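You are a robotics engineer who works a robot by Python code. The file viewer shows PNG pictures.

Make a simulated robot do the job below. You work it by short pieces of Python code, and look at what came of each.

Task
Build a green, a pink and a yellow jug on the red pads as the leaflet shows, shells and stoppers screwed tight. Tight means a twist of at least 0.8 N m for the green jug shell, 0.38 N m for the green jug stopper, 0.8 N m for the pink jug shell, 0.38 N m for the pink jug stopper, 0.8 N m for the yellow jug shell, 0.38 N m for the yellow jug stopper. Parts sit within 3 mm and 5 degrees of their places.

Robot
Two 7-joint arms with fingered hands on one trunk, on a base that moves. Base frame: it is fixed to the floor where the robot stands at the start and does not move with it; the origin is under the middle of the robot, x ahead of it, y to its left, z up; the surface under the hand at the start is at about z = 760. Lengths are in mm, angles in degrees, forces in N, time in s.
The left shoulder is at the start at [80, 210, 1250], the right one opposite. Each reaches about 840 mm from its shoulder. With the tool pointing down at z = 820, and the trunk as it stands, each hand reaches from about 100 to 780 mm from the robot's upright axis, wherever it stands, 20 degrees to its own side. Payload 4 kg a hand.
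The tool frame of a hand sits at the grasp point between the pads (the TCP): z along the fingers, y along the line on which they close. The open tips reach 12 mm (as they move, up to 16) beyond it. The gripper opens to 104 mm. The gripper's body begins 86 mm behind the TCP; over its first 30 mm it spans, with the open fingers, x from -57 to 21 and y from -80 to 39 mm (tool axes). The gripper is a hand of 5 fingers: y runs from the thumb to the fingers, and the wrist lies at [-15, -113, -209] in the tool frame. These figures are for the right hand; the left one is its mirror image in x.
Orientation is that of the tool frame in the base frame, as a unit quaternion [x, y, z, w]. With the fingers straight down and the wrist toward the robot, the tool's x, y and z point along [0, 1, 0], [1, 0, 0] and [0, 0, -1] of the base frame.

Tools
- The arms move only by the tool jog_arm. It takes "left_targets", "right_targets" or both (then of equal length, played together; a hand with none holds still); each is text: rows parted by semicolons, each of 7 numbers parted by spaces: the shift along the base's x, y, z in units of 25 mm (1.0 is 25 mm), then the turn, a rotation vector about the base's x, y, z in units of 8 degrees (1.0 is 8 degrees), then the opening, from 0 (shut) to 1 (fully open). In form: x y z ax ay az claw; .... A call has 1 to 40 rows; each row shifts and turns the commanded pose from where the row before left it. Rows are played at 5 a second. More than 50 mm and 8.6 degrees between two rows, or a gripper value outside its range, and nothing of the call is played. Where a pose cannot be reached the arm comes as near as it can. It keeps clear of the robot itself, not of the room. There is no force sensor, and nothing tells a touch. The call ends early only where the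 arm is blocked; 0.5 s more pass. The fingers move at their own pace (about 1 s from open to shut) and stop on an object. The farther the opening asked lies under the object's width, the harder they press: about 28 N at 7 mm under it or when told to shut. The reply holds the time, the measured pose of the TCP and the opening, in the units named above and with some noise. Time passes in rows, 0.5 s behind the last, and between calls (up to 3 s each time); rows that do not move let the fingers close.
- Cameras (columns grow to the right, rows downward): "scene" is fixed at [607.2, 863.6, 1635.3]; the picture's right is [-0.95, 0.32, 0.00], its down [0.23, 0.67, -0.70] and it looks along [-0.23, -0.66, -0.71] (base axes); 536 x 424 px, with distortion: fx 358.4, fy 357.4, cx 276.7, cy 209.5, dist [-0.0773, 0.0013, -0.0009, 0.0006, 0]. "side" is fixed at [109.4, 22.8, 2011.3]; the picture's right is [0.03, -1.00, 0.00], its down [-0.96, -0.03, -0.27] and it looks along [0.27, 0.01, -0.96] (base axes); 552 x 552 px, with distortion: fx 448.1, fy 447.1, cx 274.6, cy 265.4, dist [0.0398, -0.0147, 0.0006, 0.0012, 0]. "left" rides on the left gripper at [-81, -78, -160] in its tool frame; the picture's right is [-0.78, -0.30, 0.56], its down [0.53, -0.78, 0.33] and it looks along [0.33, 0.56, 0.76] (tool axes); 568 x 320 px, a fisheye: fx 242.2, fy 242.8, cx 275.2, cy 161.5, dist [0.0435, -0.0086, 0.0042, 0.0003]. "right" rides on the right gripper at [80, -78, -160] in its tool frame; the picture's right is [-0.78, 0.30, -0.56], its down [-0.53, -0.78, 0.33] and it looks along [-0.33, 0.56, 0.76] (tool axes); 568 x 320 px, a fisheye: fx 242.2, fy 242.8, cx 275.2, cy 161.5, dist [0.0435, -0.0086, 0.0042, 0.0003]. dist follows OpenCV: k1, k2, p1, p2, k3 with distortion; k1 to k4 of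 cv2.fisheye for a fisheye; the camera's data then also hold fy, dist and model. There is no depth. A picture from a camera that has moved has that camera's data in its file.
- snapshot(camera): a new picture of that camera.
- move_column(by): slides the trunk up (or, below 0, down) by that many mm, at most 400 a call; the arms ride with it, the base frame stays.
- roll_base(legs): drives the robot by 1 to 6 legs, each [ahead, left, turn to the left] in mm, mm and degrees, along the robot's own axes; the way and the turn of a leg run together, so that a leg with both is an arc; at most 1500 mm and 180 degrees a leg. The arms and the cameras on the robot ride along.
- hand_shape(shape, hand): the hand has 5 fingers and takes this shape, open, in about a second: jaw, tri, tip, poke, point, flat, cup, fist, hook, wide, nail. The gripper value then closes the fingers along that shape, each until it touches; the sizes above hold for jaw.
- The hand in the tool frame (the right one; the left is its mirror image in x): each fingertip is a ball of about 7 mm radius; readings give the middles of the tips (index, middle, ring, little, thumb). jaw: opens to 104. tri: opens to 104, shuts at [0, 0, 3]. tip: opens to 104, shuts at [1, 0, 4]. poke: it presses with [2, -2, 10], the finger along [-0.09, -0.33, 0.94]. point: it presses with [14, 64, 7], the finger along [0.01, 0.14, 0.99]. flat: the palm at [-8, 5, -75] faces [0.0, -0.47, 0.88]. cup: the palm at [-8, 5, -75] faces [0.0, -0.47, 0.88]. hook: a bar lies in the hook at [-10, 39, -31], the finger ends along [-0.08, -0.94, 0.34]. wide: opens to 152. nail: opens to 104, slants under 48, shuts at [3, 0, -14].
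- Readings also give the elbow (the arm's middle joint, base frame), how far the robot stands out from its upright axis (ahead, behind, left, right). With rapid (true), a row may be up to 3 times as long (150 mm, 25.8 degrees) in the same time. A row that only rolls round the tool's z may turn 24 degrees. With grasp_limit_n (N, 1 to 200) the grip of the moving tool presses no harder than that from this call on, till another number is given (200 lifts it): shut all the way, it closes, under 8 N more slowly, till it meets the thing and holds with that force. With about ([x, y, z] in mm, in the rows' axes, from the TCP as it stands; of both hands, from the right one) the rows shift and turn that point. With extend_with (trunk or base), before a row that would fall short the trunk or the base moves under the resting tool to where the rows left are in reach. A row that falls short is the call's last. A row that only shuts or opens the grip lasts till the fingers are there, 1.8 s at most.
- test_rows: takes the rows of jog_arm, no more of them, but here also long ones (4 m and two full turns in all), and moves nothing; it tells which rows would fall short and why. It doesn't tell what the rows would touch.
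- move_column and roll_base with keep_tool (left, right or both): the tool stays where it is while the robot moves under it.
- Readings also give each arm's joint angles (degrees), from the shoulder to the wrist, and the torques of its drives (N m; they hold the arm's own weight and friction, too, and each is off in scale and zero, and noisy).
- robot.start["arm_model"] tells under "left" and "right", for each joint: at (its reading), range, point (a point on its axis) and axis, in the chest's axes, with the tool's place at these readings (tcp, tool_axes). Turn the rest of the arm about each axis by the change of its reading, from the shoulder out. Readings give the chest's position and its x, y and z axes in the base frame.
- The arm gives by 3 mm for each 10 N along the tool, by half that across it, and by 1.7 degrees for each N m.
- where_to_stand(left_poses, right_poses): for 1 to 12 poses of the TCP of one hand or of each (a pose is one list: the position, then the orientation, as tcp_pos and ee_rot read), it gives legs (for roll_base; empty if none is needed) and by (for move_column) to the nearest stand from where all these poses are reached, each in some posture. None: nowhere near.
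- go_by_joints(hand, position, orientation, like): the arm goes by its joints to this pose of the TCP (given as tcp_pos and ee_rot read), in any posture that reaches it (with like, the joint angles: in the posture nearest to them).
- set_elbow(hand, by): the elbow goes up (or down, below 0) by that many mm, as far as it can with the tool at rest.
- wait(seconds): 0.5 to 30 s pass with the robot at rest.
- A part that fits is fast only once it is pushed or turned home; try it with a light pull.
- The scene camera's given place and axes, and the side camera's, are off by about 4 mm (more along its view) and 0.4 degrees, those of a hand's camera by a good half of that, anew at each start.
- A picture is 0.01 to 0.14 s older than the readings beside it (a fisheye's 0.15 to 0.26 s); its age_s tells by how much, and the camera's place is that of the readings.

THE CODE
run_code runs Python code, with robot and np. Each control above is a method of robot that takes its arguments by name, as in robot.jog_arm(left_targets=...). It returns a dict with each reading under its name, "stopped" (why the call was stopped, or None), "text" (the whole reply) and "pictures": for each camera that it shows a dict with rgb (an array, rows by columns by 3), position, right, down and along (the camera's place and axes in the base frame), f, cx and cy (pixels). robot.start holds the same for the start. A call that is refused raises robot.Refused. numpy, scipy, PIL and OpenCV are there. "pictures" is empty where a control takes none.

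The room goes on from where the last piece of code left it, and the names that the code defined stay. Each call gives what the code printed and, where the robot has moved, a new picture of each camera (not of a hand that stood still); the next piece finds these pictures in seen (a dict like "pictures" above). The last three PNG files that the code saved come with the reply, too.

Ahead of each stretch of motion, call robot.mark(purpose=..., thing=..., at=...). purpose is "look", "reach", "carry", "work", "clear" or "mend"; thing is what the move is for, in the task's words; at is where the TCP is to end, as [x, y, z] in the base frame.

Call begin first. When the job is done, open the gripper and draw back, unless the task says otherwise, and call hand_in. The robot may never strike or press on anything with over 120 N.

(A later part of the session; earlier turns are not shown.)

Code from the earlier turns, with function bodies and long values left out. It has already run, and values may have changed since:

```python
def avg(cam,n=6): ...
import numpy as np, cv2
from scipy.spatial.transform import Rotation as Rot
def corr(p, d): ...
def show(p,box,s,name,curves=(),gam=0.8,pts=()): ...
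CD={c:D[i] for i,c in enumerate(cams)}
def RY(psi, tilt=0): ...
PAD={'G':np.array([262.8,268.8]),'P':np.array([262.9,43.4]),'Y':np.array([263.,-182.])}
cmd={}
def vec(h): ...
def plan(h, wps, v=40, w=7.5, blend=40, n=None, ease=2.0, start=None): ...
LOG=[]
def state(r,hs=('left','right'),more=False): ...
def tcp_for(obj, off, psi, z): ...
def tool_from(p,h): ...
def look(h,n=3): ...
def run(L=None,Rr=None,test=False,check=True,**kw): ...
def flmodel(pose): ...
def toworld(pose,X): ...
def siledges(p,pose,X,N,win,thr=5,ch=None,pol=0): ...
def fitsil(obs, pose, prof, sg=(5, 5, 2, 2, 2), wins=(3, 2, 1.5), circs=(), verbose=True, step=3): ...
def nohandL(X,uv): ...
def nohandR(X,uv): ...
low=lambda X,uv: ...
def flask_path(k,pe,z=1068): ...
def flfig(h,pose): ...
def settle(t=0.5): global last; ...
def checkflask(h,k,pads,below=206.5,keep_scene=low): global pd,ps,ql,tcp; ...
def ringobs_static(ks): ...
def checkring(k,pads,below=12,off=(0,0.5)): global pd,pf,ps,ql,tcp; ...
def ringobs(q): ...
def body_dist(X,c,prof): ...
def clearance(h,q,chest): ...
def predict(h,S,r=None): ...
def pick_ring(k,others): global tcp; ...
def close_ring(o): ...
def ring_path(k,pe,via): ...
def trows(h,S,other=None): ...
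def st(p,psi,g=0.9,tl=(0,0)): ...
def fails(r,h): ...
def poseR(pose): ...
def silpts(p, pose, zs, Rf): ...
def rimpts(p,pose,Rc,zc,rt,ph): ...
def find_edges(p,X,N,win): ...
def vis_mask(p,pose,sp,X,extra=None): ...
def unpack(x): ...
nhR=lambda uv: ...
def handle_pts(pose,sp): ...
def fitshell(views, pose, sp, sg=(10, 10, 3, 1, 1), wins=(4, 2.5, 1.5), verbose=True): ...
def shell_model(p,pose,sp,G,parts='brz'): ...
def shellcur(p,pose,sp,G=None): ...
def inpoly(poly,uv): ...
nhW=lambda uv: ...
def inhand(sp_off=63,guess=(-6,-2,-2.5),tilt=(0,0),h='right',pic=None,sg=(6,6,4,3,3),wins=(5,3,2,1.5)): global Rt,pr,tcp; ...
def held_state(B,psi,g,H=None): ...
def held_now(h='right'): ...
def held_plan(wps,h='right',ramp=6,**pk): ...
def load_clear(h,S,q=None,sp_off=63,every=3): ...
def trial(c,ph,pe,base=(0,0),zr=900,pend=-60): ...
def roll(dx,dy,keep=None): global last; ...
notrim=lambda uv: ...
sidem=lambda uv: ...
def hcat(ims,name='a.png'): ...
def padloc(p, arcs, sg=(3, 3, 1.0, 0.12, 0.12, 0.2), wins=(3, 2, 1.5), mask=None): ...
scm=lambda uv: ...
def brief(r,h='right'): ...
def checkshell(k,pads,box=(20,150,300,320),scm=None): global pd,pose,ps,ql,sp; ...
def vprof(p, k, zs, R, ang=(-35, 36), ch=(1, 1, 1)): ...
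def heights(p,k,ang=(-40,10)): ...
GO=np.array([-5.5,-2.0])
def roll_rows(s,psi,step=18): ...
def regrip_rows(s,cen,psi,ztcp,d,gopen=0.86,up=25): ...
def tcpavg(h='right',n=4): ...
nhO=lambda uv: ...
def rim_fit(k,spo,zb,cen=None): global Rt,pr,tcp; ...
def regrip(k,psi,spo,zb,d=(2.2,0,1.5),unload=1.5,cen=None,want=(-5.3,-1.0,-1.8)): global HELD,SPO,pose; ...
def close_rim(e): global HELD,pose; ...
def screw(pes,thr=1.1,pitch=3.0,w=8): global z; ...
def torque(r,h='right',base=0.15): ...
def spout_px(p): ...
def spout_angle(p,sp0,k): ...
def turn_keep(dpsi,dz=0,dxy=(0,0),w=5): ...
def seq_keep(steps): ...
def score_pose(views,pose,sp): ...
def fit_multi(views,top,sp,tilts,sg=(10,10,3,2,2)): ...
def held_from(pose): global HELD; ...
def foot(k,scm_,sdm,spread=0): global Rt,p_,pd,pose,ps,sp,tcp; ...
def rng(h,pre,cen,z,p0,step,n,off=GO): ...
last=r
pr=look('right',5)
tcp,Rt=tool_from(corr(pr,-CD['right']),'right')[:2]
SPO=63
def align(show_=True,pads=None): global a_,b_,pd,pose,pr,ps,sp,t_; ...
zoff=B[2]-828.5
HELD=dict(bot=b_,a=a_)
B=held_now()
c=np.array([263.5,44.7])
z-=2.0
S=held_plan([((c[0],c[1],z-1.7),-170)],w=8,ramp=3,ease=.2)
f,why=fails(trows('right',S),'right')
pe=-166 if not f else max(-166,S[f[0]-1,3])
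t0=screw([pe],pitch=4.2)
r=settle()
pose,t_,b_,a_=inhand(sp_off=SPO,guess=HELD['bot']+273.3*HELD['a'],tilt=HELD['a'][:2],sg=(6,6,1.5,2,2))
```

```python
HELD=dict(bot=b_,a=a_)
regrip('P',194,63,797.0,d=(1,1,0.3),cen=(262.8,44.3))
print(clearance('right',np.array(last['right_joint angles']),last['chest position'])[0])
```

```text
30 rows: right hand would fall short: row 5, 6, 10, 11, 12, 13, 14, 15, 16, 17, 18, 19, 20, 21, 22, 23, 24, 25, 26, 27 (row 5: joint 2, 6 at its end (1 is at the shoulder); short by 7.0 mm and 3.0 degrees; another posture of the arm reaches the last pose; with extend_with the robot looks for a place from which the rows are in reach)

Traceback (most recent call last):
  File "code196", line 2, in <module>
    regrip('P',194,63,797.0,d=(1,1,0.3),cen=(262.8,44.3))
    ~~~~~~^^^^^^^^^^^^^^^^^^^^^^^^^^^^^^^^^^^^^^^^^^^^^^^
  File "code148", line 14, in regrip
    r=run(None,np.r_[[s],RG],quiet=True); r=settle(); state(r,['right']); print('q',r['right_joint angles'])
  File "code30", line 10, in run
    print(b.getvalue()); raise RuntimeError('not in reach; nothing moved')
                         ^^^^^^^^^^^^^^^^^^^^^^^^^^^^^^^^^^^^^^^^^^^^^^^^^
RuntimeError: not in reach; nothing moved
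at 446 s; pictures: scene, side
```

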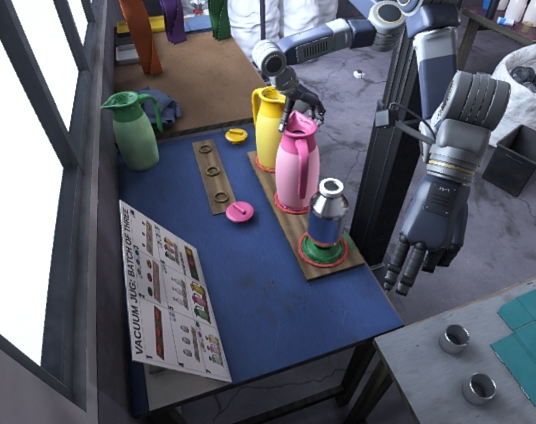

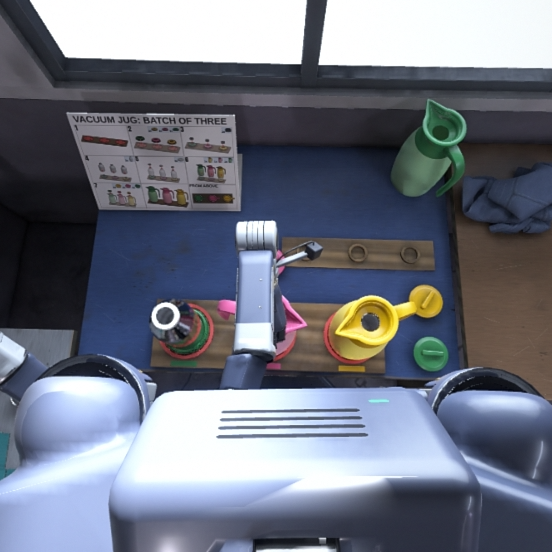

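```python
def regrip_rows2(s,cen,psi,ztcp,d,tl,gopen=0.86,up=22,step=18,dpsi0=8):
    t=tcp_for(cen,GO,psi,ztcp)-d
    s1=s.copy(); s1[4]=gopen
    A=plan('right',[((s[0],s[1],t[2]+up*.6),s[3]+dpsi0*.3),((cen[0]-d[0],cen[1]-d[1],t[2]+up),s[3]+dpsi0,None,tl)],v=11,blend=4,ease=.5,start=s1)
    Bq=roll_rows(A[-1],psi-5,step); f=np.linspace(0,1,len(Bq))[:,None]; Bq[:,:2]+=f*(t[:2]-Bq[0,:2])
    C=plan('right',[(t,psi,gopen-.04,(0,0))],v=10,ease=.8,start=Bq[-1])
    return np.r_[[s1],A,Bq,C]
B=held_now(); s=held_state(B+[0,0,1.5],cmd['right']['psi'],cmd['right']['g']); print(s,vec('right'))
for tl in [tuple(s[5:7]),(0,3),(0,5),(3,3),(-3,3),(3,0),(-3,0),(0,-3),(4,4)]:
    RG=np.r_[[s],regrip_rows2(s,(262.8,44.3),194,797+273.3-2,np.array([1,1,.3]),tl)]
    f,why=fails(trows('right',RG),'right'); print(np.round(tl,1),len(RG),RG[f,3].round(0),why)
```

```text
[ 254.35   37.02 1068.52 -166.      0.55    4.83   -2.97] [ 259.41   37.06 1067.07 -166.      0.55    4.82   -1.9 ]
[ 4.8 -3. ] 30 [-97. -80. -63. -45. -28. -11.   7.  24.  42.  59.  76.  94. 111. 128. 146. 163. 180.] (row 9: the arm would meet the robot's body; short by 0.0 mm and 9.0 degrees; another post
[0 3] 30 [-158. -149. -132.  -80.  -63.  -45.  -28.  -11.    7.   24.   42.   59.   76.   94.  111.  128.  146.  163.  180.  189.  190.] (row 5: joint 2, 6 at its end (1 is at the shoulder); short by 8.0 mm and 5.0 degrees; ano
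[0 5] 31 [-160. -158. -149. -132.  -80.] (row 5: joint 2, 6 at its end (1 is at the shoulder); short by 3.0 mm and 2.0 degrees; ano
[3 3] 30 [-158. -149.  -80.  -63.  -45.  -28.  -11.    7.   24.   42.   59.   76.   94.  111.  128.  146.  163.  180.  189.  190.] (row 5: joint 2, 6 at its end (1 is at the shoulder); short by 7.0 mm and 4.0 degrees; ano
[-3  3] 31 [-158. -149. -132.  -80.  -63.  -45.  -28.  -11.    7.   24.   42.   59.   76.   94.  111.  128.  146.  163.  180.  189.  190.  192.] (row 6: joint 2, 6 at its end (1 is at the shoulder); short by 8.0 mm and 5.0 degrees; ano
[3 0] 30 [-158.  -97.  -80.  -63.  -45.  -28.  -11.    7.   24.   42.   59.   76.   94.  111.  128.  146.  163.  180.  189.  190.] (row 5: joint 2, 6 at its end (1 is at the shoulder); short by 3.0 mm and 1.0 degrees; ano
[-3  0] 30 [-158. -149.  -80.  -63.  -45.  -28.  -11.    7.   24.   42.   59.   76.   94.  111.  128.  146.  163.  180.  189.  190.] (row 5: joint 2, 6 at its end (1 is at the shoulder); short by 5.0 mm and 3.0 degrees; ano
[ 0 -3] 30 [-97. -80. -63. -45. -28. -11.   7.  24.  42.  59.  76.  94. 111. 128. 146. 163. 180. 189.] (row 9: the arm would meet the robot's body; short by 0.0 mm and 6.0 degrees; another post
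[4 4] 30 [-158. -149. -132.] (row 5: joint 2, 6 at its end (1 is at the shoulder); short by 8.0 mm and 5.0 degrees; ano
at 446 s; pictures: scene, side
```

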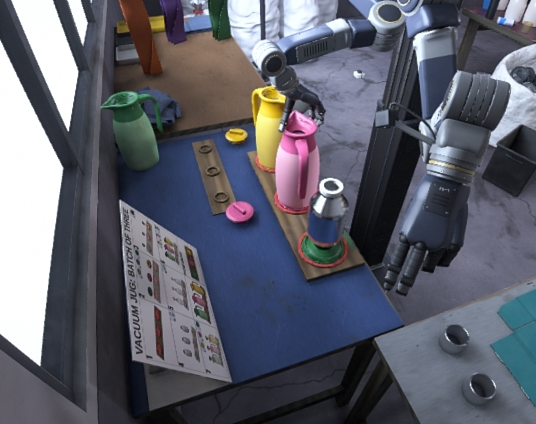

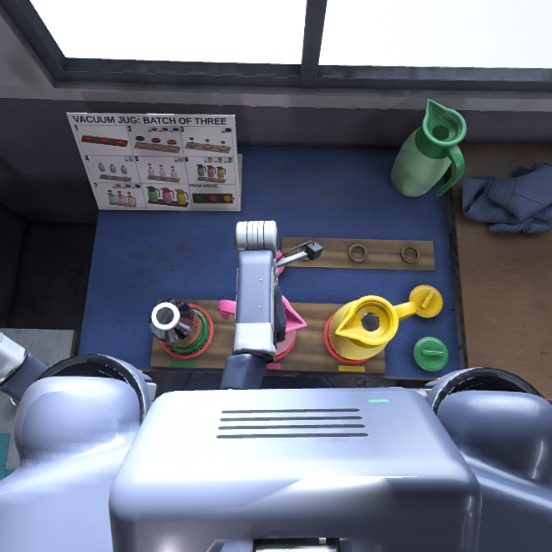

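```python
def regrip_rows3(s,cen,psi,ztcp,d,tl,gopen=0.86,up=22,step=18,dpsi0=8,bul=(0,0),pb=-85):
    R=regrip_rows2(s,cen,psi,ztcp,d,tl,gopen,up,step,dpsi0)
    w=np.exp(-((R[:,3]-pb)/60)**2)*(R[:,2]>ztcp+up-3); R[:,:2]+=w[:,None]*np.array(bul); return R
s=vec('right'); s[2]+=1.5
for tl in [(5,0),(5,2),(5,3),(6,3),(6,4)]:
  for bul in [(0,0),(20,0),(0,-20),(20,-20)]:
    RG=np.r_[[s],regrip_rows3(s,(262.8,44.3),194,797+273.3-2,np.array([1,1,.3]),tl,bul=bul)]
    f,why=fails(trows('right',RG),'right'); print(np.round(tl,1),bul,len(RG),RG[f[:4],3].round(0),why[:70])
```

```text
[5 0] (0, 0) 30 [-97. -80. -63. -45.] (row 9: the arm would meet the robot's body; short by 0.0 mm and 4.0 d
[5 0] (20, 0) 30 [-158.  -80.] (row 5: joint 2, 6 at its end (1 is at the shoulder); short by 3.0 mm 
[5 0] (0, -20) 30 [-97. -80. -63. -45.] (row 9: the arm would meet the robot's body; short by 2.0 mm and 6.0 d
[5 0] (20, -20) 30 [] 
[5 2] (0, 0) 30 [-158. -149.  -80.  -63.] (row 5: joint 2, 6 at its end (1 is at the shoulder); short by 6.0 mm 
[5 2] (20, 0) 30 [-158. -149.] (row 5: joint 2, 6 at its end (1 is at the shoulder); short by 7.0 mm 
[5 2] (0, -20) 30 [-158. -149.  -97.  -80.] (row 5: joint 2, 6 at its end (1 is at the shoulder); short by 6.0 mm 
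[5 2] (20, -20) 30 [-158. -149.  -80.] (row 5: joint 2, 6 at its end (1 is at the shoulder); short by 6.0 mm 
[5 3] (0, 0) 30 [-158. -149.  -80.  -63.] (row 5: joint 2, 6 at its end (1 is at the shoulder); short by 7.0 mm 
[5 3] (20, 0) 30 [-158. -149.  -80.] (row 5: joint 2, 6 at its end (1 is at the shoulder); short by 9.0 mm 
[5 3] (0, -20) 30 [-158. -149.  -80.  -63.] (row 5: joint 2, 6 at its end (1 is at the shoulder); short by 6.0 mm 
[5 3] (20, -20) 30 [-158. -149.  -80.] (row 5: joint 2, 6 at its end (1 is at the shoulder); short by 8.0 mm 
[6 3] (0, 0) 30 [-158. -149.  -80.  -63.] (row 5: joint 2, 6 at its end (1 is at the shoulder); short by 7.0 mm 
[6 3] (20, 0) 30 [-158. -149.  -80.] (row 5: joint 2, 6 at its end (1 is at the shoulder); short by 9.0 mm 
[6 3] (0, -20) 30 [-158. -149.  -80.  -63.] (row 5: joint 2, 6 at its end (1 is at the shoulder); short by 6.0 mm 
[6 3] (20, -20) 30 [-158. -149.] (row 5: joint 2, 6 at its end (1 is at the shoulder); short by 8.0 mm 
[6 4] (0, 0) 30 [-158. -149.  -80.] (row 5: joint 2, 6 at its end (1 is at the shoulder); short by 8.0 mm 
[6 4] (20, 0) 30 [-158. -149. -132.  -80.] (row 5: joint 2, 6 at its end (1 is at the shoulder); short by 10.0 mm
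[6 4] (0, -20) 30 [-158. -149.  -80.  -63.] (row 5: joint 2, 6 at its end (1 is at the shoulder); short by 7.0 mm 
[6 4] (20, -20) 30 [-158. -149.] (row 5: joint 2, 6 at its end (1 is at the shoulder); short by 9.0 mm
at 446 s; pictures: scene, side
```

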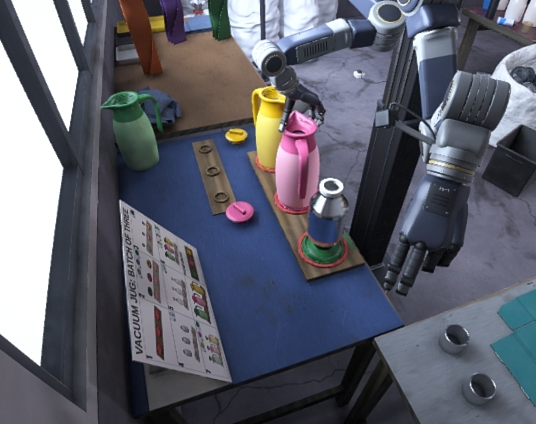

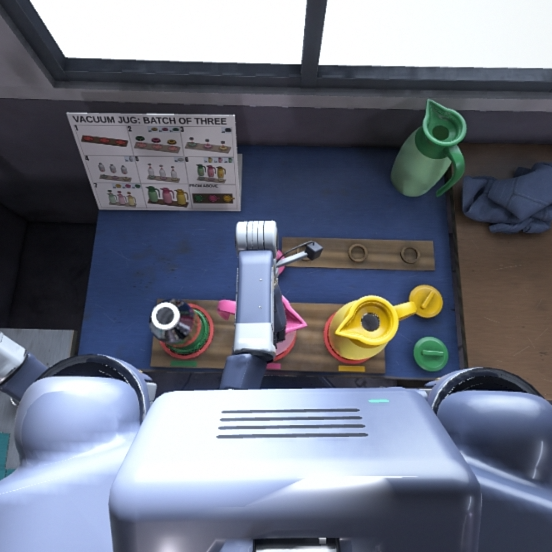

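```python
def rot2(v,a): a=np.radians(a); return np.array([v[0]*np.cos(a)-v[1]*np.sin(a),v[0]*np.sin(a)+v[1]*np.cos(a)])
LEAN=np.array([4.8,-1.9]); LEAN0=-166.
def lean(psi,a=-55,b=-15,k=1.0): return k*rot2(LEAN,psi-LEAN0)*np.clip((b-psi)/(b-a),0,1)
def regrip_rows4(s,cen,psi,ztcp,d,gopen=0.86,up=22,step=19,bul=(10,0),k=1.0):
    t=tcp_for(cen,GO,psi,ztcp)-d; s1=s.copy(); s1[4]=gopen; m=np.array(cen)-d[:2]
    p1=s[3]+8
    A=plan('right',[((s[0],s[1],t[2]+up*.6),s[3]+1),((m[0],m[1],t[2]+up),p1,None,lean(p1,k=k))],v=11,blend=4,ease=.5,start=s1)
    M=[]; p=p1
    while p<-15:
        p+=8.1; x=A[-1].copy(); x[3]=p; x[5:7]=lean(p,k=k); x[:2]+=np.exp(-((p+80)/45)**2)*np.array(bul); M.append(x)
    x=(M[-1] if M else A[-1]).copy(); x[5:7]=0
    Bq=roll_rows(x,psi-5,step); f=np.linspace(0,1,len(Bq))[:,None]; Bq[:,:2]+=f*(t[:2]-Bq[0,:2])
    C=plan('right',[(t,psi,gopen-.04,(0,0))],v=10,ease=.8,start=Bq[-1])
    return np.concatenate([[s1],A]+([np.array(M)] if M else [])+[Bq,C])
for up in (22,30):
  for bul in [(0,0),(10,0),(20,0)]:
    RG=np.r_[[s],regrip_rows4(s,(262.8,44.3),194,797+273.3-2,np.array([1,1,.3]),up=up,bul=bul)]
    f,why=fails(trows('right',RG[:40]),'right'); print(up,bul,len(RG),RG[f[:4],3].round(0),why[:70])
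```

```text
22 (0, 0) 39 [-85.] (row 14: the arm would meet the robot's body; short by 0.0 mm and 5.0 
22 (10, 0) 39 [-77.] (row 15: the arm would meet the robot's body; short by 0.0 mm and 8.0 
22 (20, 0) 39 [] 
30 (0, 0) 40 [-158.  -85.  -77.  -69.] (row 6: joint 2, 6 at its end (1 is at the shoulder); short by 9.0 mm 
30 (10, 0) 40 [-158.] (row 6: joint 2, 6 at its end (1 is at the shoulder); short by 9.0 mm 
30 (20, 0) 40 [-158.] (row 6: joint 2, 6 at its end (1 is at the shoulder); short by 9.0 mm
at 446 s; pictures: scene, side
```

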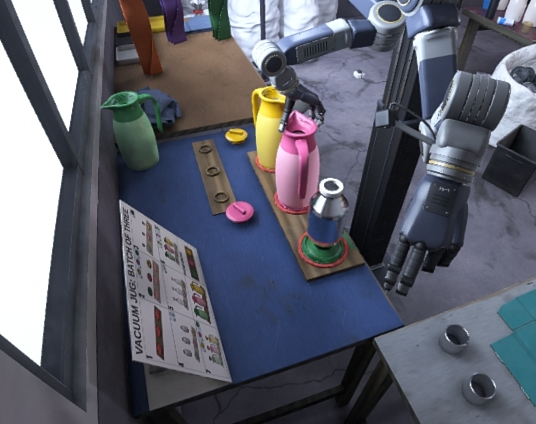

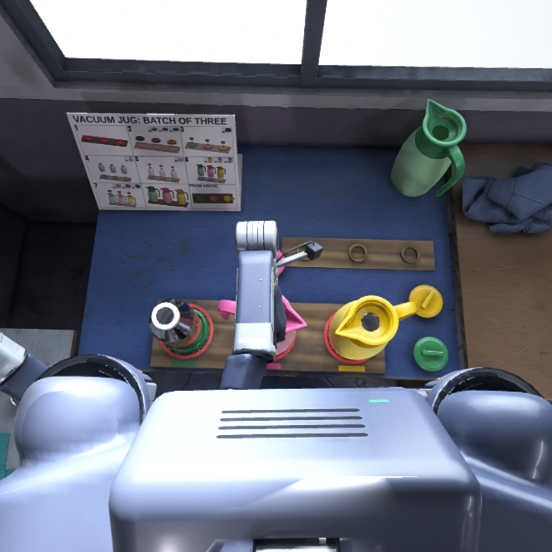

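```python
def regrip2(k,psi,spo,zb,d=(1,1,.3),unload=1.5,cen=None,want=(-5.3,-1.0,-1.8),**kw):
    global SPO,HELD,pose
    s=vec('right'); s[2]+=unload
    RG=np.r_[[s],regrip_rows4(s,PAD[k] if cen is None else cen,psi,zb+273.3-2.0,np.array(d),**kw)]
    r=run(None,RG,quiet=True); r=settle(); state(r,['right']); print('q',r['right_joint angles'])
    SPO=spo
    pose,t_=rim_fit(k,spo,zb,cen); e=t_-want
    if np.abs(e).max()>6: print('large offset',e); hcat([show(pr,(130,90,370,320),5,None,shellcur(pr,pose,psi+SPO),0.8)]); return
    close_rim(e)
regrip2('P',194,63,797.0,cen=(262.8,44.3),bul=(25,0),up=21)
print(clearance('right',np.array(last['right_joint angles']),last['chest position'])[0])
```

```text
38 rows: right hand would fall short: row 16 (row 16: the arm would meet the robot's body; short by 1.0 mm and 7.0 degrees; another posture of the arm reaches the last pose; with extend_with the robot looks for a place from which the rows are in reach)

Traceback (most recent call last):
  File "code200", line 10, in <module>
    regrip2('P',194,63,797.0,cen=(262.8,44.3),bul=(25,0),up=21)
    ~~~~~~~^^^^^^^^^^^^^^^^^^^^^^^^^^^^^^^^^^^^^^^^^^^^^^^^^^^^
  File "code200", line 5, in regrip2
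    r=run(None,RG,quiet=True); r=settle(); state(r,['right']); print('q',r['right_joint angles'])
  File "code30", line 10, in run
    print(b.getvalue()); raise RuntimeError('not in reach; nothing moved')
                         ^^^^^^^^^^^^^^^^^^^^^^^^^^^^^^^^^^^^^^^^^^^^^^^^^
RuntimeError: not in reach; nothing moved
at 446 s; pictures: scene, side
```

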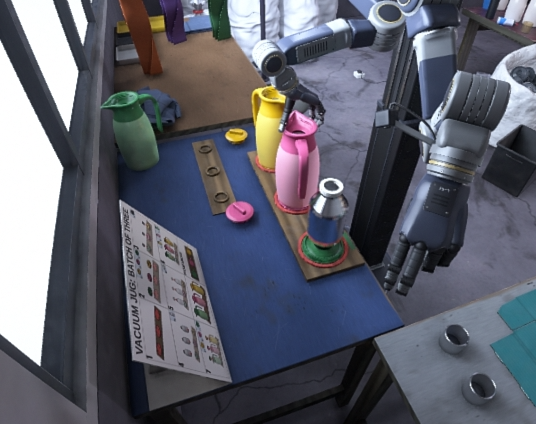

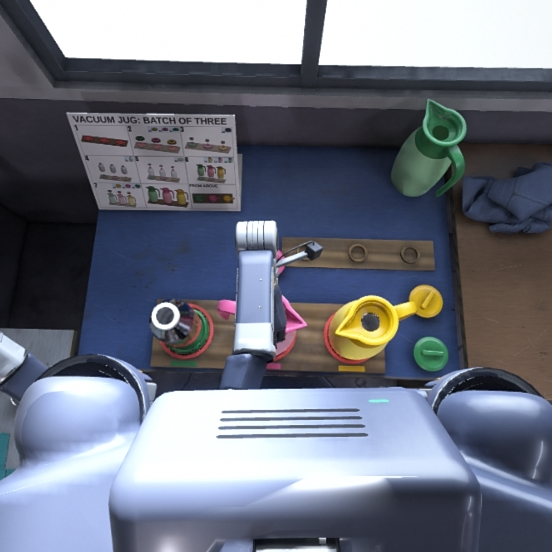

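```python
s=vec('right'); s[2]+=1.5; res={}
for k_ in (1.0,1.4):
  for bul in [(20,0),(40,0),(60,0),(40,25),(40,-25),(0,30)]:
    out=[]
    for up,dz in ((20,0),(22,1),(24,0)):
        RG=np.r_[[s],regrip_rows4(s,(262.8,44.3),194,797+273.3-2+dz,np.array([1,1,.3]),up=up,bul=bul,k=k_)]
        f,why=fails(trows('right',RG[:40]),'right'); out.append(list(RG[f[:3],3].round(0).astype(int)))
    print(k_,bul,[[int(x) for x in o] for o in out])
```

```text
1.0 (20, 0) [[-69], [], []]
1.0 (40, 0) [[-61], [-61], [-61]]
1.0 (60, 0) [[-53], [-53], [-53]]
1.0 (40, 25) [[], [-61], [-61]]
1.0 (40, -25) [[], [], []]
1.0 (0, 30) [[-77], [-77], [-77]]
1.4 (20, 0) [[], [-69], [-69]]
1.4 (40, 0) [[], [], []]
1.4 (60, 0) [[], [-53], [-53]]
1.4 (40, 25) [[-53], [-53], [-53]]
1.4 (40, -25) [[], [], [-61]]
1.4 (0, 30) [[-77], [-77], [-77]]
at 446 s; pictures: scene, side
```

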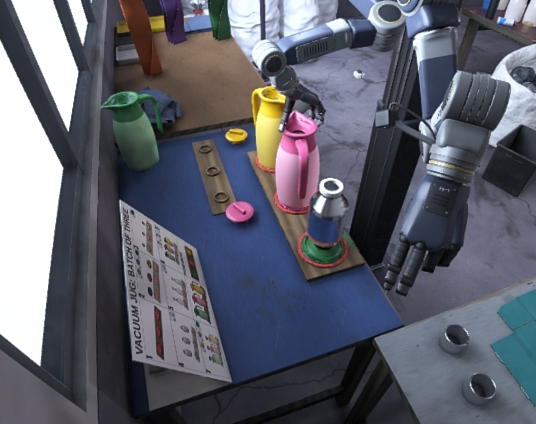

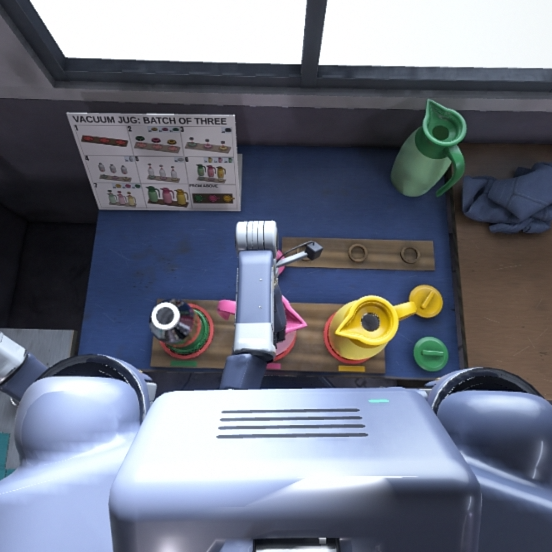

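```python
def regrip_rows4(s,cen,psi,ztcp,d,gopen=0.86,up=22,step=19,bul=(10,0),k=1.0):
    t=tcp_for(cen,GO,psi,ztcp)-d; s1=s.copy(); s1[4]=gopen; m=np.array(cen)-d[:2]
    p1=s[3]+8
    A=plan('right',[((s[0],s[1],t[2]+up*.6),s[3]+1),((m[0],m[1],t[2]+up),p1,None,lean(p1,k=k))],v=11,blend=4,ease=.5,start=s1)
    M=[]; p=p1; sm=lambda u: (lambda v:v*v*(3-2*v))(np.clip(u,0,1))
    while p<-40:
        p+=8.1; x=A[-1].copy(); x[3]=p; x[5:7]=lean(p,-80,-38,k=k); x[:2]+=sm((p+150)/80)*np.array(bul); M.append(x)
    x=(M[-1] if M else A[-1]).copy(); x[5:7]=0
    Bq=roll_rows(x,psi-5,step); f=sm(np.linspace(0,1.3,len(Bq)))[:,None]; Bq[:,:2]+=f*(t[:2]-Bq[0,:2])
    C=plan('right',[(t,psi,gopen-.04,(0,0))],v=10,ease=.8,start=Bq[-1])
    return np.concatenate([[s1],A]+([np.array(M)] if M else [])+[Bq,C])
for k_ in (1.0,):
  for bul in [(20,0),(30,0),(40,0),(60,0),(30,-15),(40,-25)]:
    out=[]
    for up,dz in ((20,0),(22,1),(24,0),(21,0)):
        RG=np.r_[[s],regrip_rows4(s,(262.8,44.3),194,797+273.3-2+dz,np.array([1,1,.3]),up=up,bul=bul,k=k_)]
        f,why=fails(trows('right',RG[:40]),'right'); out.append(list(RG[f[:3],3].round(0).astype(int)))
    print(k_,bul,len(RG),[[int(x) for x in o] for o in out])
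```

```text
1.0 (20, 0) 36 [[], [-69], [], []]
1.0 (30, 0) 36 [[-69], [], [], [-69]]
1.0 (40, 0) 36 [[-61], [], [-61], [-61]]
1.0 (60, 0) 36 [[-53], [], [], [-53]]
1.0 (30, -15) 36 [[-69], [-69], [-69], [-69]]
1.0 (40, -25) 36 [[], [], [], [-61]]
at 446 s; pictures: scene, side
```

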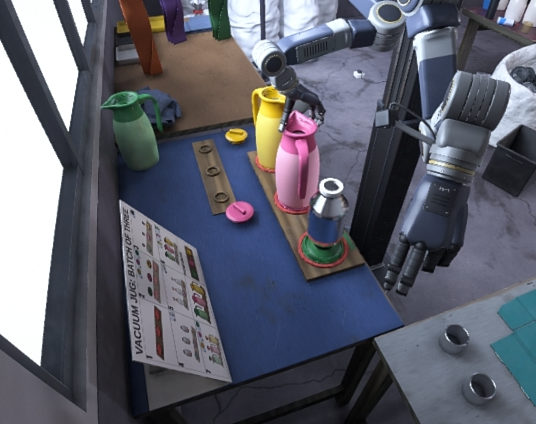

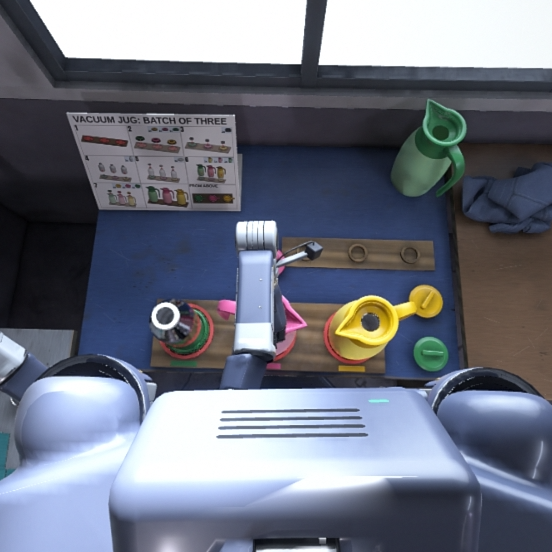

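```python
regrip2('P',194,63,797.0,cen=(262.8,44.3),bul=(20,0),up=21)
print(clearance('right',np.array(last['right_joint angles']),last['chest position'])[0])
```

```text
Traceback (most recent call last):
  File "code203", line 1, in <module>
    regrip2('P',194,63,797.0,cen=(262.8,44.3),bul=(20,0),up=21)
    ~~~~~~~^^^^^^^^^^^^^^^^^^^^^^^^^^^^^^^^^^^^^^^^^^^^^^^^^^^^
  File "code200", line 5, in regrip2
    r=run(None,RG,quiet=True); r=settle(); state(r,['right']); print('q',r['right_joint angles'])
  File "code30", line 11, in run
    r=_run(L,Rr,**kw)
  File "code10", line 54, in run
    r=robot.jog_arm(**{h+'_targets':rows(h,S[i:i+40]) for h,S in Ss.items()},**kw)
Refused: row 24 steps farther than a row can; nothing moved
at 446 s; pictures: scene, side
```

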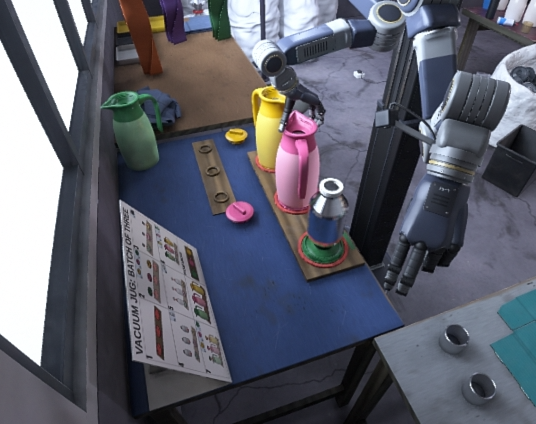

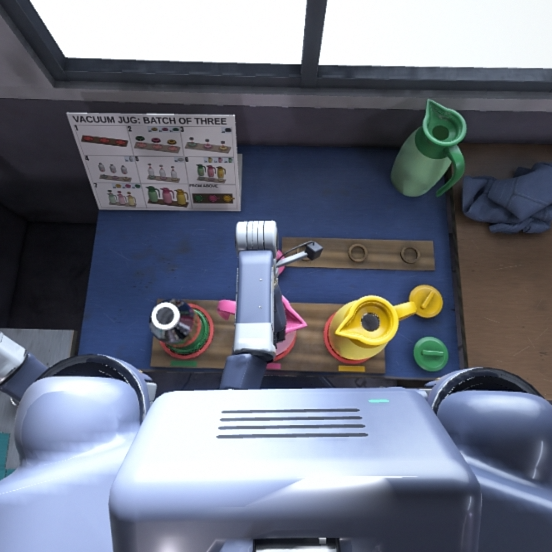

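```python
def regrip_rows4(s,cen,psi,ztcp,d,gopen=0.86,up=22,step=19,bul=(10,0),k=1.0,tlend=(0,0)):
    t=tcp_for(cen,GO,psi,ztcp)-d; s1=s.copy(); s1[4]=gopen; m=np.array(cen)-d[:2]
    p1=s[3]+8
    A=plan('right',[((s[0],s[1],t[2]+up*.6),s[3]+1),((m[0],m[1],t[2]+up),p1,None,lean(p1,-80,-38,k=k))],v=11,blend=4,ease=.5,start=s1)
    M=[]; p=p1; sm=lambda u: (lambda v:v*v*(3-2*v))(np.clip(u,0,1))
    while p<-40:
        p+=8.1; x=A[-1].copy(); x[3]=p; x[5:7]=lean(p,-80,-38,k=k); x[:2]+=sm((p+150)/80)*np.array(bul); M.append(x)
    x=(M[-1] if M else A[-1]).copy(); x[5:7]=0
    Bq=roll_rows(x,psi-16,step)
    C=plan('right',[((t[0],t[1],t[2]+up),psi-1,None,tlend),(t,psi,gopen-.04)],v=11,ease=.8,blend=5,start=Bq[-1])
    return np.concatenate([[s1],A]+([np.array(M)] if M else [])+[Bq,C])
regrip2('P',194,63,797.0,cen=(262.8,44.3),bul=(20,0),up=21)
print(clearance('right',np.array(last['right_joint angles']),last['chest position'])[0])
```

```text
["right joints allow a turn about the tool's z of: [360.0, -100.0]"]
right t 456.0 pos [ 262.    38.2 1066.8] cmd [ 261.19   37.48 1068.  ] dpos [ 0.81  0.72 -1.2 ] psi 194.0 drot [-0.3 -0.2 -2.8] w 124.4 elb [354.1, -222.3, 1335.0]
q [-0.3, 65.3, -98.9, 78.8, 101.5, -90.3, -111.6]
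shell [270.79  47.15 797.16   1.16   0.17] sd [0.37 0.38 0.33 0.12 0.1 ] n [64] med 1.55
rim in tool [-3.1 -9.6 -3.7]
large offset [ 2.2  -8.63 -1.89]
{'upper': 'Y 223', 'elbow': 'Y 207', 'fore': 'Y 215', 'wrist': 'P 206', 'cam': 'Y 179'}
at 456 s; pictures: scene, right, side, a.png
```

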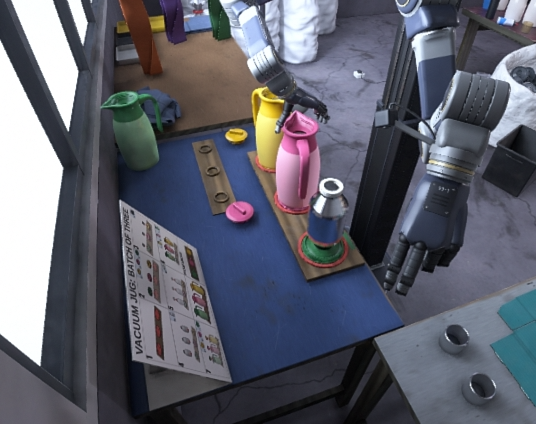

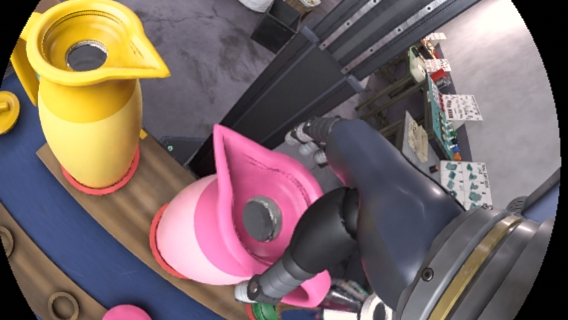

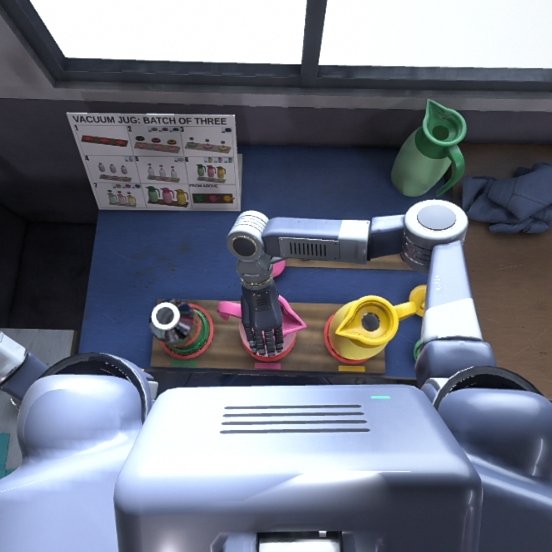

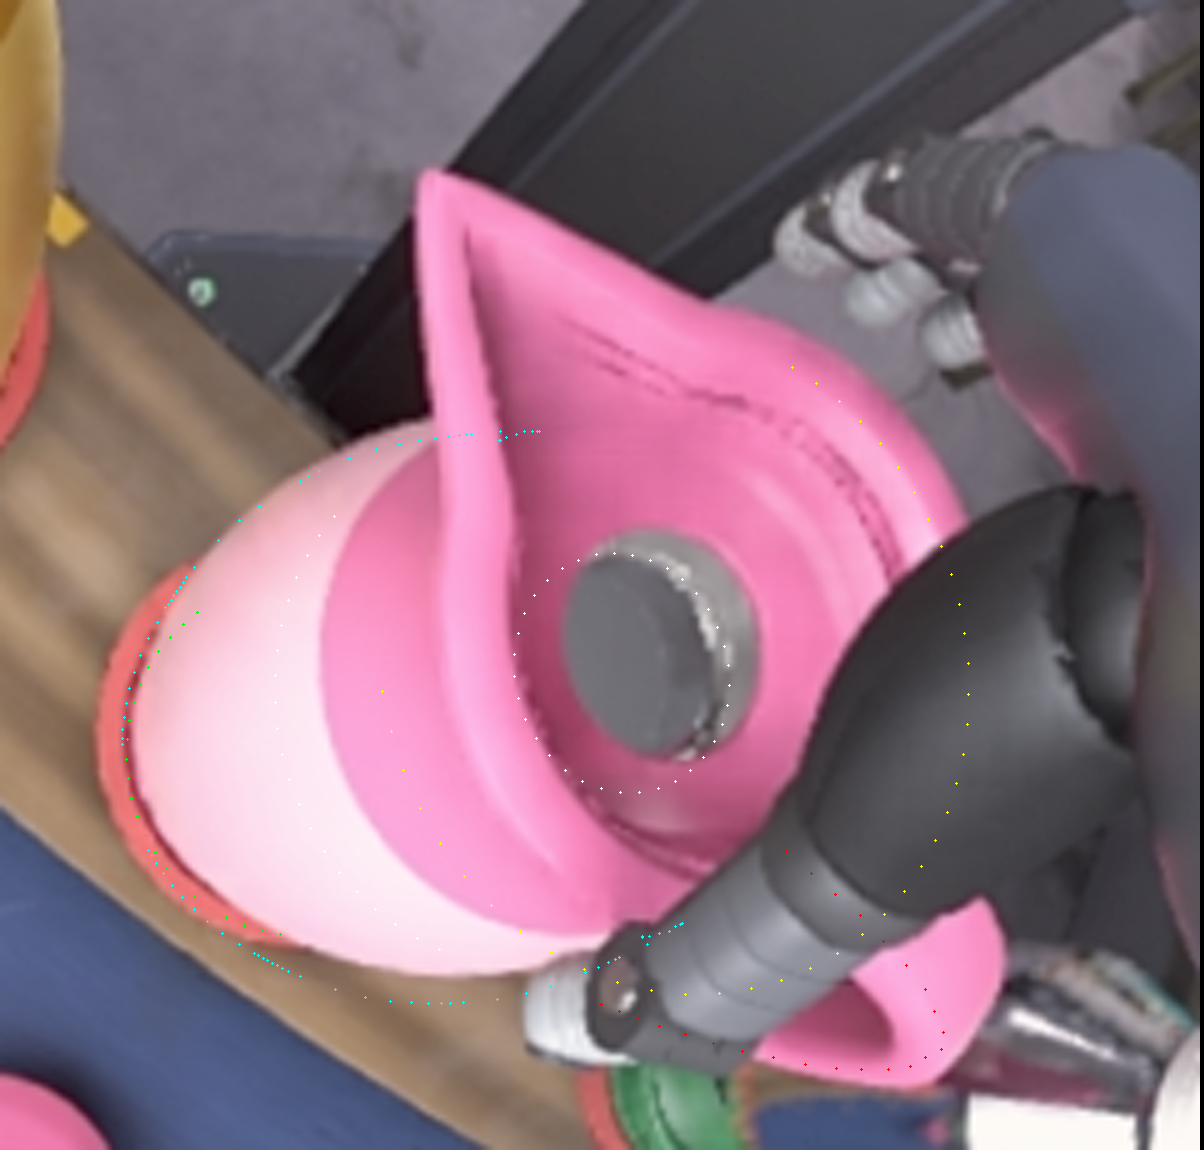

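```python
r=robot.snapshot(camera='right'); state(r,['right'])
def rim_fit(k,spo,zb,cen=None,mask=None):
    global pr,tcp,Rt
    pr=look('right',5); tcp,Rt=tool_from(corr(pr,-CD['right']),'right')[:2]; sp=cmd['right']['psi']+spo
    c0=np.array(PAD[k] if cen is None else cen); mask=nhO if mask is None else mask; best=[]
    for dx,dy in [(0,0),(4,0),(-4,0),(0,4),(0,-4),(4,4),(-4,-4),(4,-4),(-4,4)]:
        po,E=fitshell([(pr,'brnhc',mask,.4)],np.r_[c0+[dx,dy],zb,0,0],sp,sg=(10,10,1.,.5,.5),wins=(3,2,1.5),verbose=False); best.append((score_pose([(pr,'brnhc',mask,.4)],po,sp),po))
    best.sort(key=lambda b:-b[0]); pose,E=fitshell([(pr,'brnhc',mask,.4)],best[0][1],sp,sg=(10,10,1.,.5,.5),wins=(2,1.5))
    t_=Rt.T@(pose[:3]+273.3*poseR(pose)[:,2]-tcp); print('scores',[round(b[0],2) for b in best[:4]],'rim in tool',t_.round(1),'tcp-cmd',(tcp-cmd['right']['p']).round(1)); return pose,t_
pose,t_=rim_fit('P',66,797,(262.8,44.3))
hcat([show(pr,(130,90,370,320),4,None,shellcur(pr,pose,194+63),0.8)])
```

```text
Traceback (most recent call last):
  File "code205", line 1, in <module>
    r=robot.snapshot(camera='right'); state(r,['right'])
                                      ~~~~~^^^^^^^^^^^^^
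  File "code10", line 41, in state
    p,R=pose_of(r,h); c=cmd[h]; e=np.degrees(Rot.from_matrix(R@Rof(c['psi'],c['tl']).T).as_rotvec())
        ~~~~~~~^^^^^
  File "code10", line 3, in pose_of
    def pose_of(r,h): return np.array(r[h+'_tcp_pos'],float),Rot.from_quat(r[h+'_ee_rot']).as_matrix()
                                      ~^^^^^^^^^^^^^^
KeyError: 'right_tcp_pos'
at 456 s; pictures: none, as the robot has not moved
```

```python
def rim_fit(k,spo,zb,cen=None,mask=None):
    global pr,tcp,Rt
    pr=look('right',5); tcp,Rt=tool_from(corr(pr,-CD['right']),'right')[:2]; sp=cmd['right']['psi']+spo
    c0=np.array(PAD[k] if cen is None else cen); mask=nhO if mask is None else mask; best=[]
    for dx,dy in [(0,0),(4,0),(-4,0),(0,4),(0,-4),(4,4),(-4,-4),(4,-4),(-4,4)]:
        po,E=fitshell([(pr,'brnhc',mask,.4)],np.r_[c0+[dx,dy],zb,0,0],sp,sg=(10,10,1.,.5,.5),wins=(3,2,1.5),verbose=False); best.append((score_pose([(pr,'brnhc',mask,.4)],po,sp),po))
    best.sort(key=lambda b:-b[0]); pose,E=fitshell([(pr,'brnhc',mask,.4)],best[0][1],sp,sg=(10,10,1.,.5,.5),wins=(2,1.5))
    t_=Rt.T@(pose[:3]+273.3*poseR(pose)[:,2]-tcp); print('scores',[round(b[0],2) for b in best[:4]],'rim in tool',t_.round(1),'tcp-cmd',(tcp-cmd['right']['p']).round(1)); return pose,t_
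pose,t_=rim_fit('P',66,797,(262.8,44.3))
print(np.degrees(Rot.from_matrix(Rt@RY(194).T).as_rotvec()))
hcat([show(pr,(130,90,370,320),4,None,shellcur(pr,pose,194+63),0.8)])
print(LOG[-1][2])
```

```text
shell [262.55  45.05 796.8   -0.27  -0.11] sd [0.2  0.2  0.29 0.06 0.06] n [128] med 0.53
scores [np.float64(0.9), np.float64(0.9), np.float64(0.9), np.float64(0.9)] rim in tool [-9.6 -1.1 -3.4] tcp-cmd [ 1.6 -0.8 -1.3]
[-0.22 -0.29 -2.93]
{'stopped': None, 't': 455.5, 'left_tcp_pos': [331.6, 627.1, 1200.8], 'left_ee_rot': [0.384, 0.923, -0.002, -0.001], 'left_grip_width': 81.6, 'left_shape': 'tri', 'left_fingertips': [[-9.1, 47.9, 3.2], [9.4, 47.6, 4.4], [24.2, -6.7, -54.8], [37.1, -7.9, -62.7], [-0.2, -49.8, 3.3]], 'left_joint angles': [85.1, 38.4, -27.7, 95.1, 23.9, -91.4, -3.2], 'left_joint torques': [-0.52, 11.5, 2.26, 4.15, 0.07, 0.97, -0.05], 'left_elbow': [86.9, 388.8, 1214.2], 'right_tcp_pos': [262.2, 38.9, 1065.7], 'right_ee_rot': [0.773, -0.635, 0.003, 0.001], 'right_grip_width': 125.7, 'right_shape': 'wide', 'right_fingertips': [[6.9, 66.9, -3.3], [-11.5, 69.1, -2.7], [-27.6, 70.5, -6.9], [-43.5, 67.6, -27.0], [0.0, -61.2, -1.5]], 'right_joint angles': [-0.5, 65.2, -98.9, 78.7, 101.5, -90.3, -111.6], 'right_joint torques': [0.42, 11.42, 4.14, 2.8, 0.97, -0.3, 0.03], 'right_elbow': [351.2, -220.1, 1334.9], "right joints allow a turn about the tool's z of": [360.0, -100.0], 'trunk travel left (down, up)': [-834.0, 6.0], 'robot x, y, heading': [-1.7, 12.5, -0.1], 'stands out': [423.0, 270.0, 683.0, 285.0], 'chest position': [0.7, 12.0, 1457.5], 'chest axes': [[1.0, -0.0036, -0.002], [0.0036, 1.0, -0.0016], [0.002, 0.0016, 1.0]]}
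at 456 s; pictures: a.png
```

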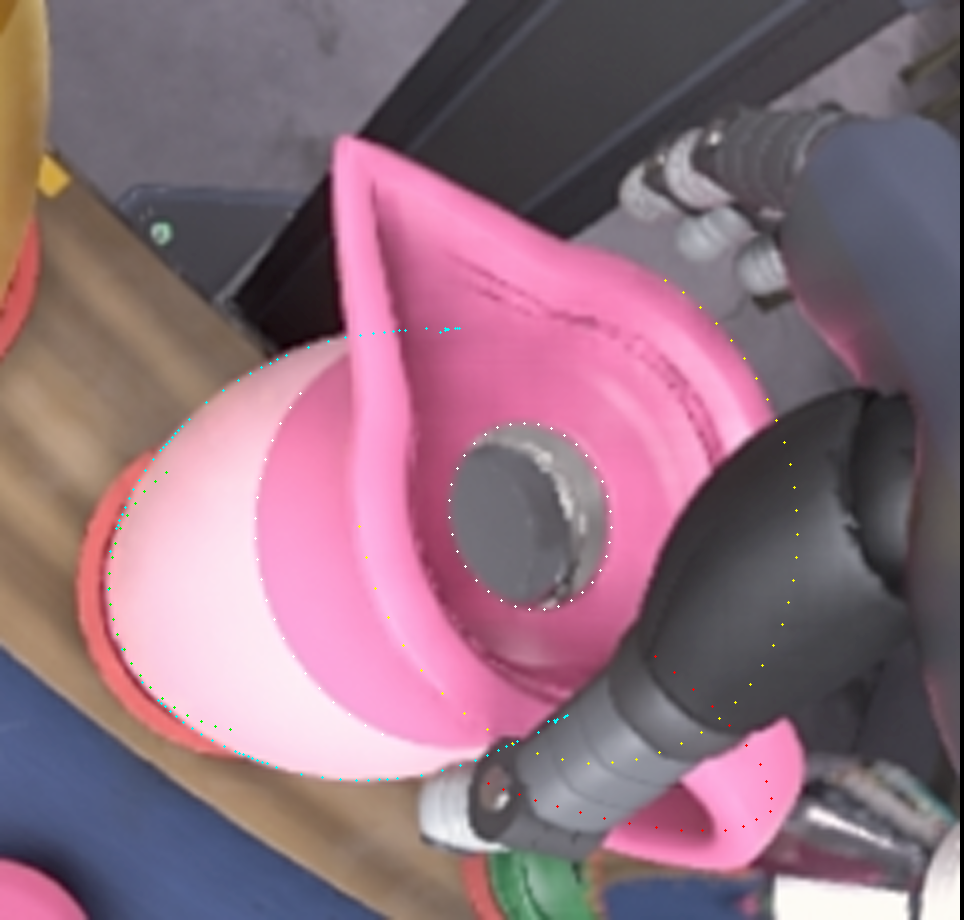

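```python
print(last['right_fingertips'],last['right_grip_width'],last['right_joint torques'],cmd['right'])
for t__,v,r in LOG[-60:]:
    if 'right_fingertips' in r and r['right_grip_width']>110: print(t__,v['right'][3:5],r['right_grip_width'],r['right_fingertips'][0],r['right_fingertips'][1],r['right_fingertips'][4])
```

```text
[[5.0, 68.4, -3.3], [-11.6, 69.5, -3.1], [-27.6, 70.5, -6.9], [-43.5, 67.6, -27.0], [0.7, -70.2, -3.8]] 124.4 [0.05, 11.15, 4.36, 2.48, 0.96, -0.33, 0.0] {'p': array([ 261.19,   37.48, 1068.  ]), 'psi': np.float64(194.0), 'g': np.float64(0.82), 'tl': array([0., 0.])}
326.8 [363.     0.82] 126.2 [6.5, 68.8, -4.3] [-11.2, 68.1, -3.1] [-0.3, -67.0, -2.8]
348.2 [285.     0.82] 123.0 [6.5, 60.5, 0.4] [-11.5, 64.7, -1.4] [-0.6, -56.2, -0.7]
367.9 [163.     0.81] 124.0 [6.2, 69.3, -2.8] [-10.9, 68.1, -0.6] [0.2, -68.1, -4.0]
383.8 [359.     0.82] 121.9 [6.3, 68.7, -1.8] [-11.0, 68.8, -1.2] [0.2, -71.8, -4.7]
397.0 [359.     0.85] 128.6 [6.9, 71.4, -5.3] [-11.5, 71.7, -2.9] [-0.9, -72.4, -6.5]
400.0 [345.    0.9] 137.2 [6.4, 73.9, -7.9] [-11.3, 75.1, -5.7] [0.6, -75.8, -8.0]
455.5 [194.     0.82] 125.7 [6.9, 66.9, -3.3] [-11.5, 69.1, -2.7] [0.0, -61.2, -1.5]
at 456 s; pictures: none, as the robot has not moved
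```

```python
cmd['right']['psi']=191.1; SPO=66
close_rim(t_-np.array([-5.3,-1,-1.8]))
B=held_now(); z=B[2]-1.5; c=np.array([262.3,44.8])
S=held_plan([((c[0],c[1],z-4),-170)],w=8,ramp=3,ease=.2); S=S[np.linspace(0,len(S)-1,40).round().astype(int)]
f,why=fails(trows('right',S),'right'); print(S[f,3].round(0),why)
```

```text
["right joints allow a turn about the tool's z of: [360.0, -90.0]"]
shell [261.55  45.92 796.91  -0.19   0.03] sd [0.19 0.21 0.36 0.06 0.06] n [124] med 0.49
rim in tool [-5.17 -0.51 -1.01] bottom in tool [ -5.38   3.31 272.26]
t 458.0 Bz 797.4 psi 191.1 dpos [2.4 0.3 0.3] lag [-0.17 -0.75  0.51] w 98.2 tq [0.24, 9.69, 3.45, 2.16, 0.88, -0.1, -0.03] thumb [1.6, -57.1, 2.5] idx [6.5, 55.6, 3.2]
held [256.2   46.36 797.38] tcp-cmd [ 1.78 -0.06 -0.44]
[]
at 458 s; pictures: scene, right, side, a.png
```

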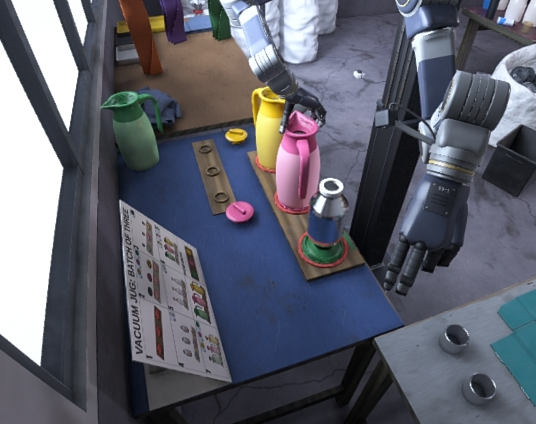

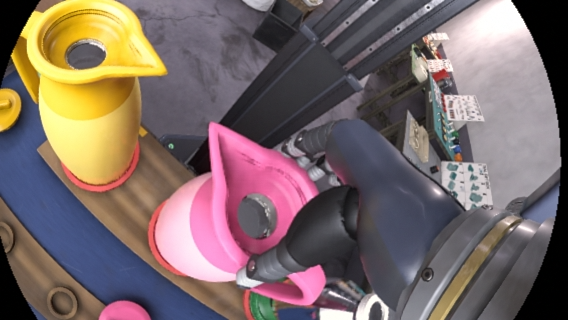

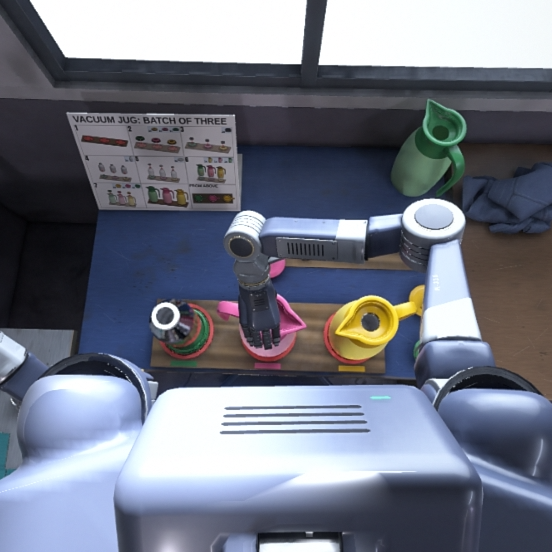

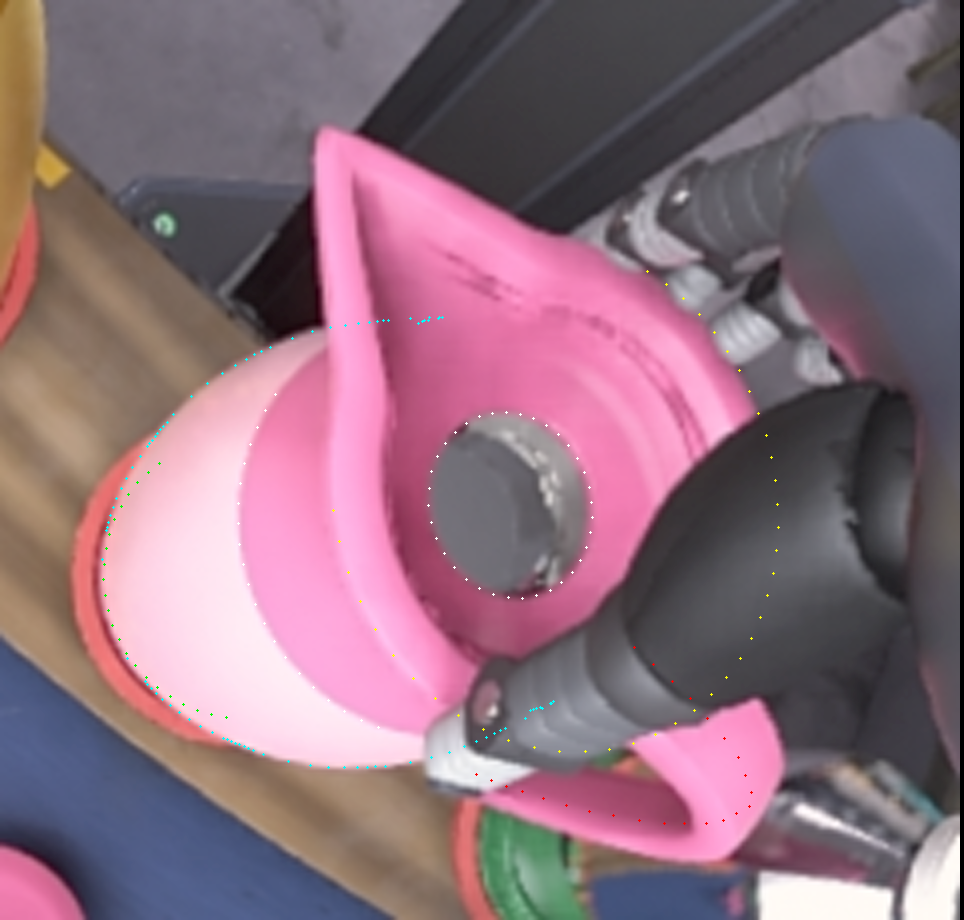

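```python
c=np.array([261.0,45.0])
t0=screw([-40],pitch=4.0); r=settle(); brief(r)
print(t0,last['right_joint angles'],last['right_elbow'], heights(corr(avg('scene',8),CD['scene']),'P'))
pose,t_,b_,a_=inhand(sp_off=SPO,guess=HELD['bot']+273.3*HELD['a'],tilt=HELD['a'][:2],sg=(6,6,1.5,2,2)); print(torque(r))
s=vec('right'); s[2]+=1.5
for pe in (288,280,270):
    RG=np.r_[[s],regrip_rows4(s,(262.5,45),pe,794+273.3-2,np.array([1,0,0]),up=23,k=0)]
    f,why=fails(trows('right',RG[:40]),'right'); print(pe,len(RG),RG[f[:4],3].round(0),why)
```

```text
["right joints allow a turn about the tool's z of: [10.0, -140.0]"]
t 464.3 Bz 793.3 psi -40.0 dpos [0.6 1.3 3.6] lag [ 0.24 -0.1   0.57] w 97.4 tq [0.07, -6.66, -1.91, 3.43, 0.39, 0.18, 0.18] thumb [-1.6, -57.9, 2.4] idx [6.5, 55.6, 3.2]
t 464.8 Bz 793.3 psi -40.0 dpos [1.8 0.6 3.2] lag [ 0.24 -0.1   0.57] w 97.4 tq [0.24, -6.82, -1.86, 3.52, 0.31, 0.34, 0.06] thumb [0.2, -57.5, 1.9] idx [6.5, 55.6, 3.2]
False [53.3, -24.3, -111.6, 97.2, -60.6, -103.6, 83.4] [-6.8, -120.3, 1181.6] (np.float64(793.71), np.float64(787.83))
shell [262.08  45.66 796.72  -0.16   0.05] sd [0.24 0.25 0.35 0.08 0.07] n [120] med 0.41
rim in tool [-5.42 -0.93 -1.78] bottom in tool [ -8.1    3.96 271.46]
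(np.float64(0.24428223752488296), np.float64(0.07425221462644446))
288 27 [288.] (row 27: joint 7 at its end (1 is at the shoulder); short by 7.0 mm and 1.0 degrees; the l
280 27 [] 
270 27 []
at 465 s; pictures: scene, right, side
```

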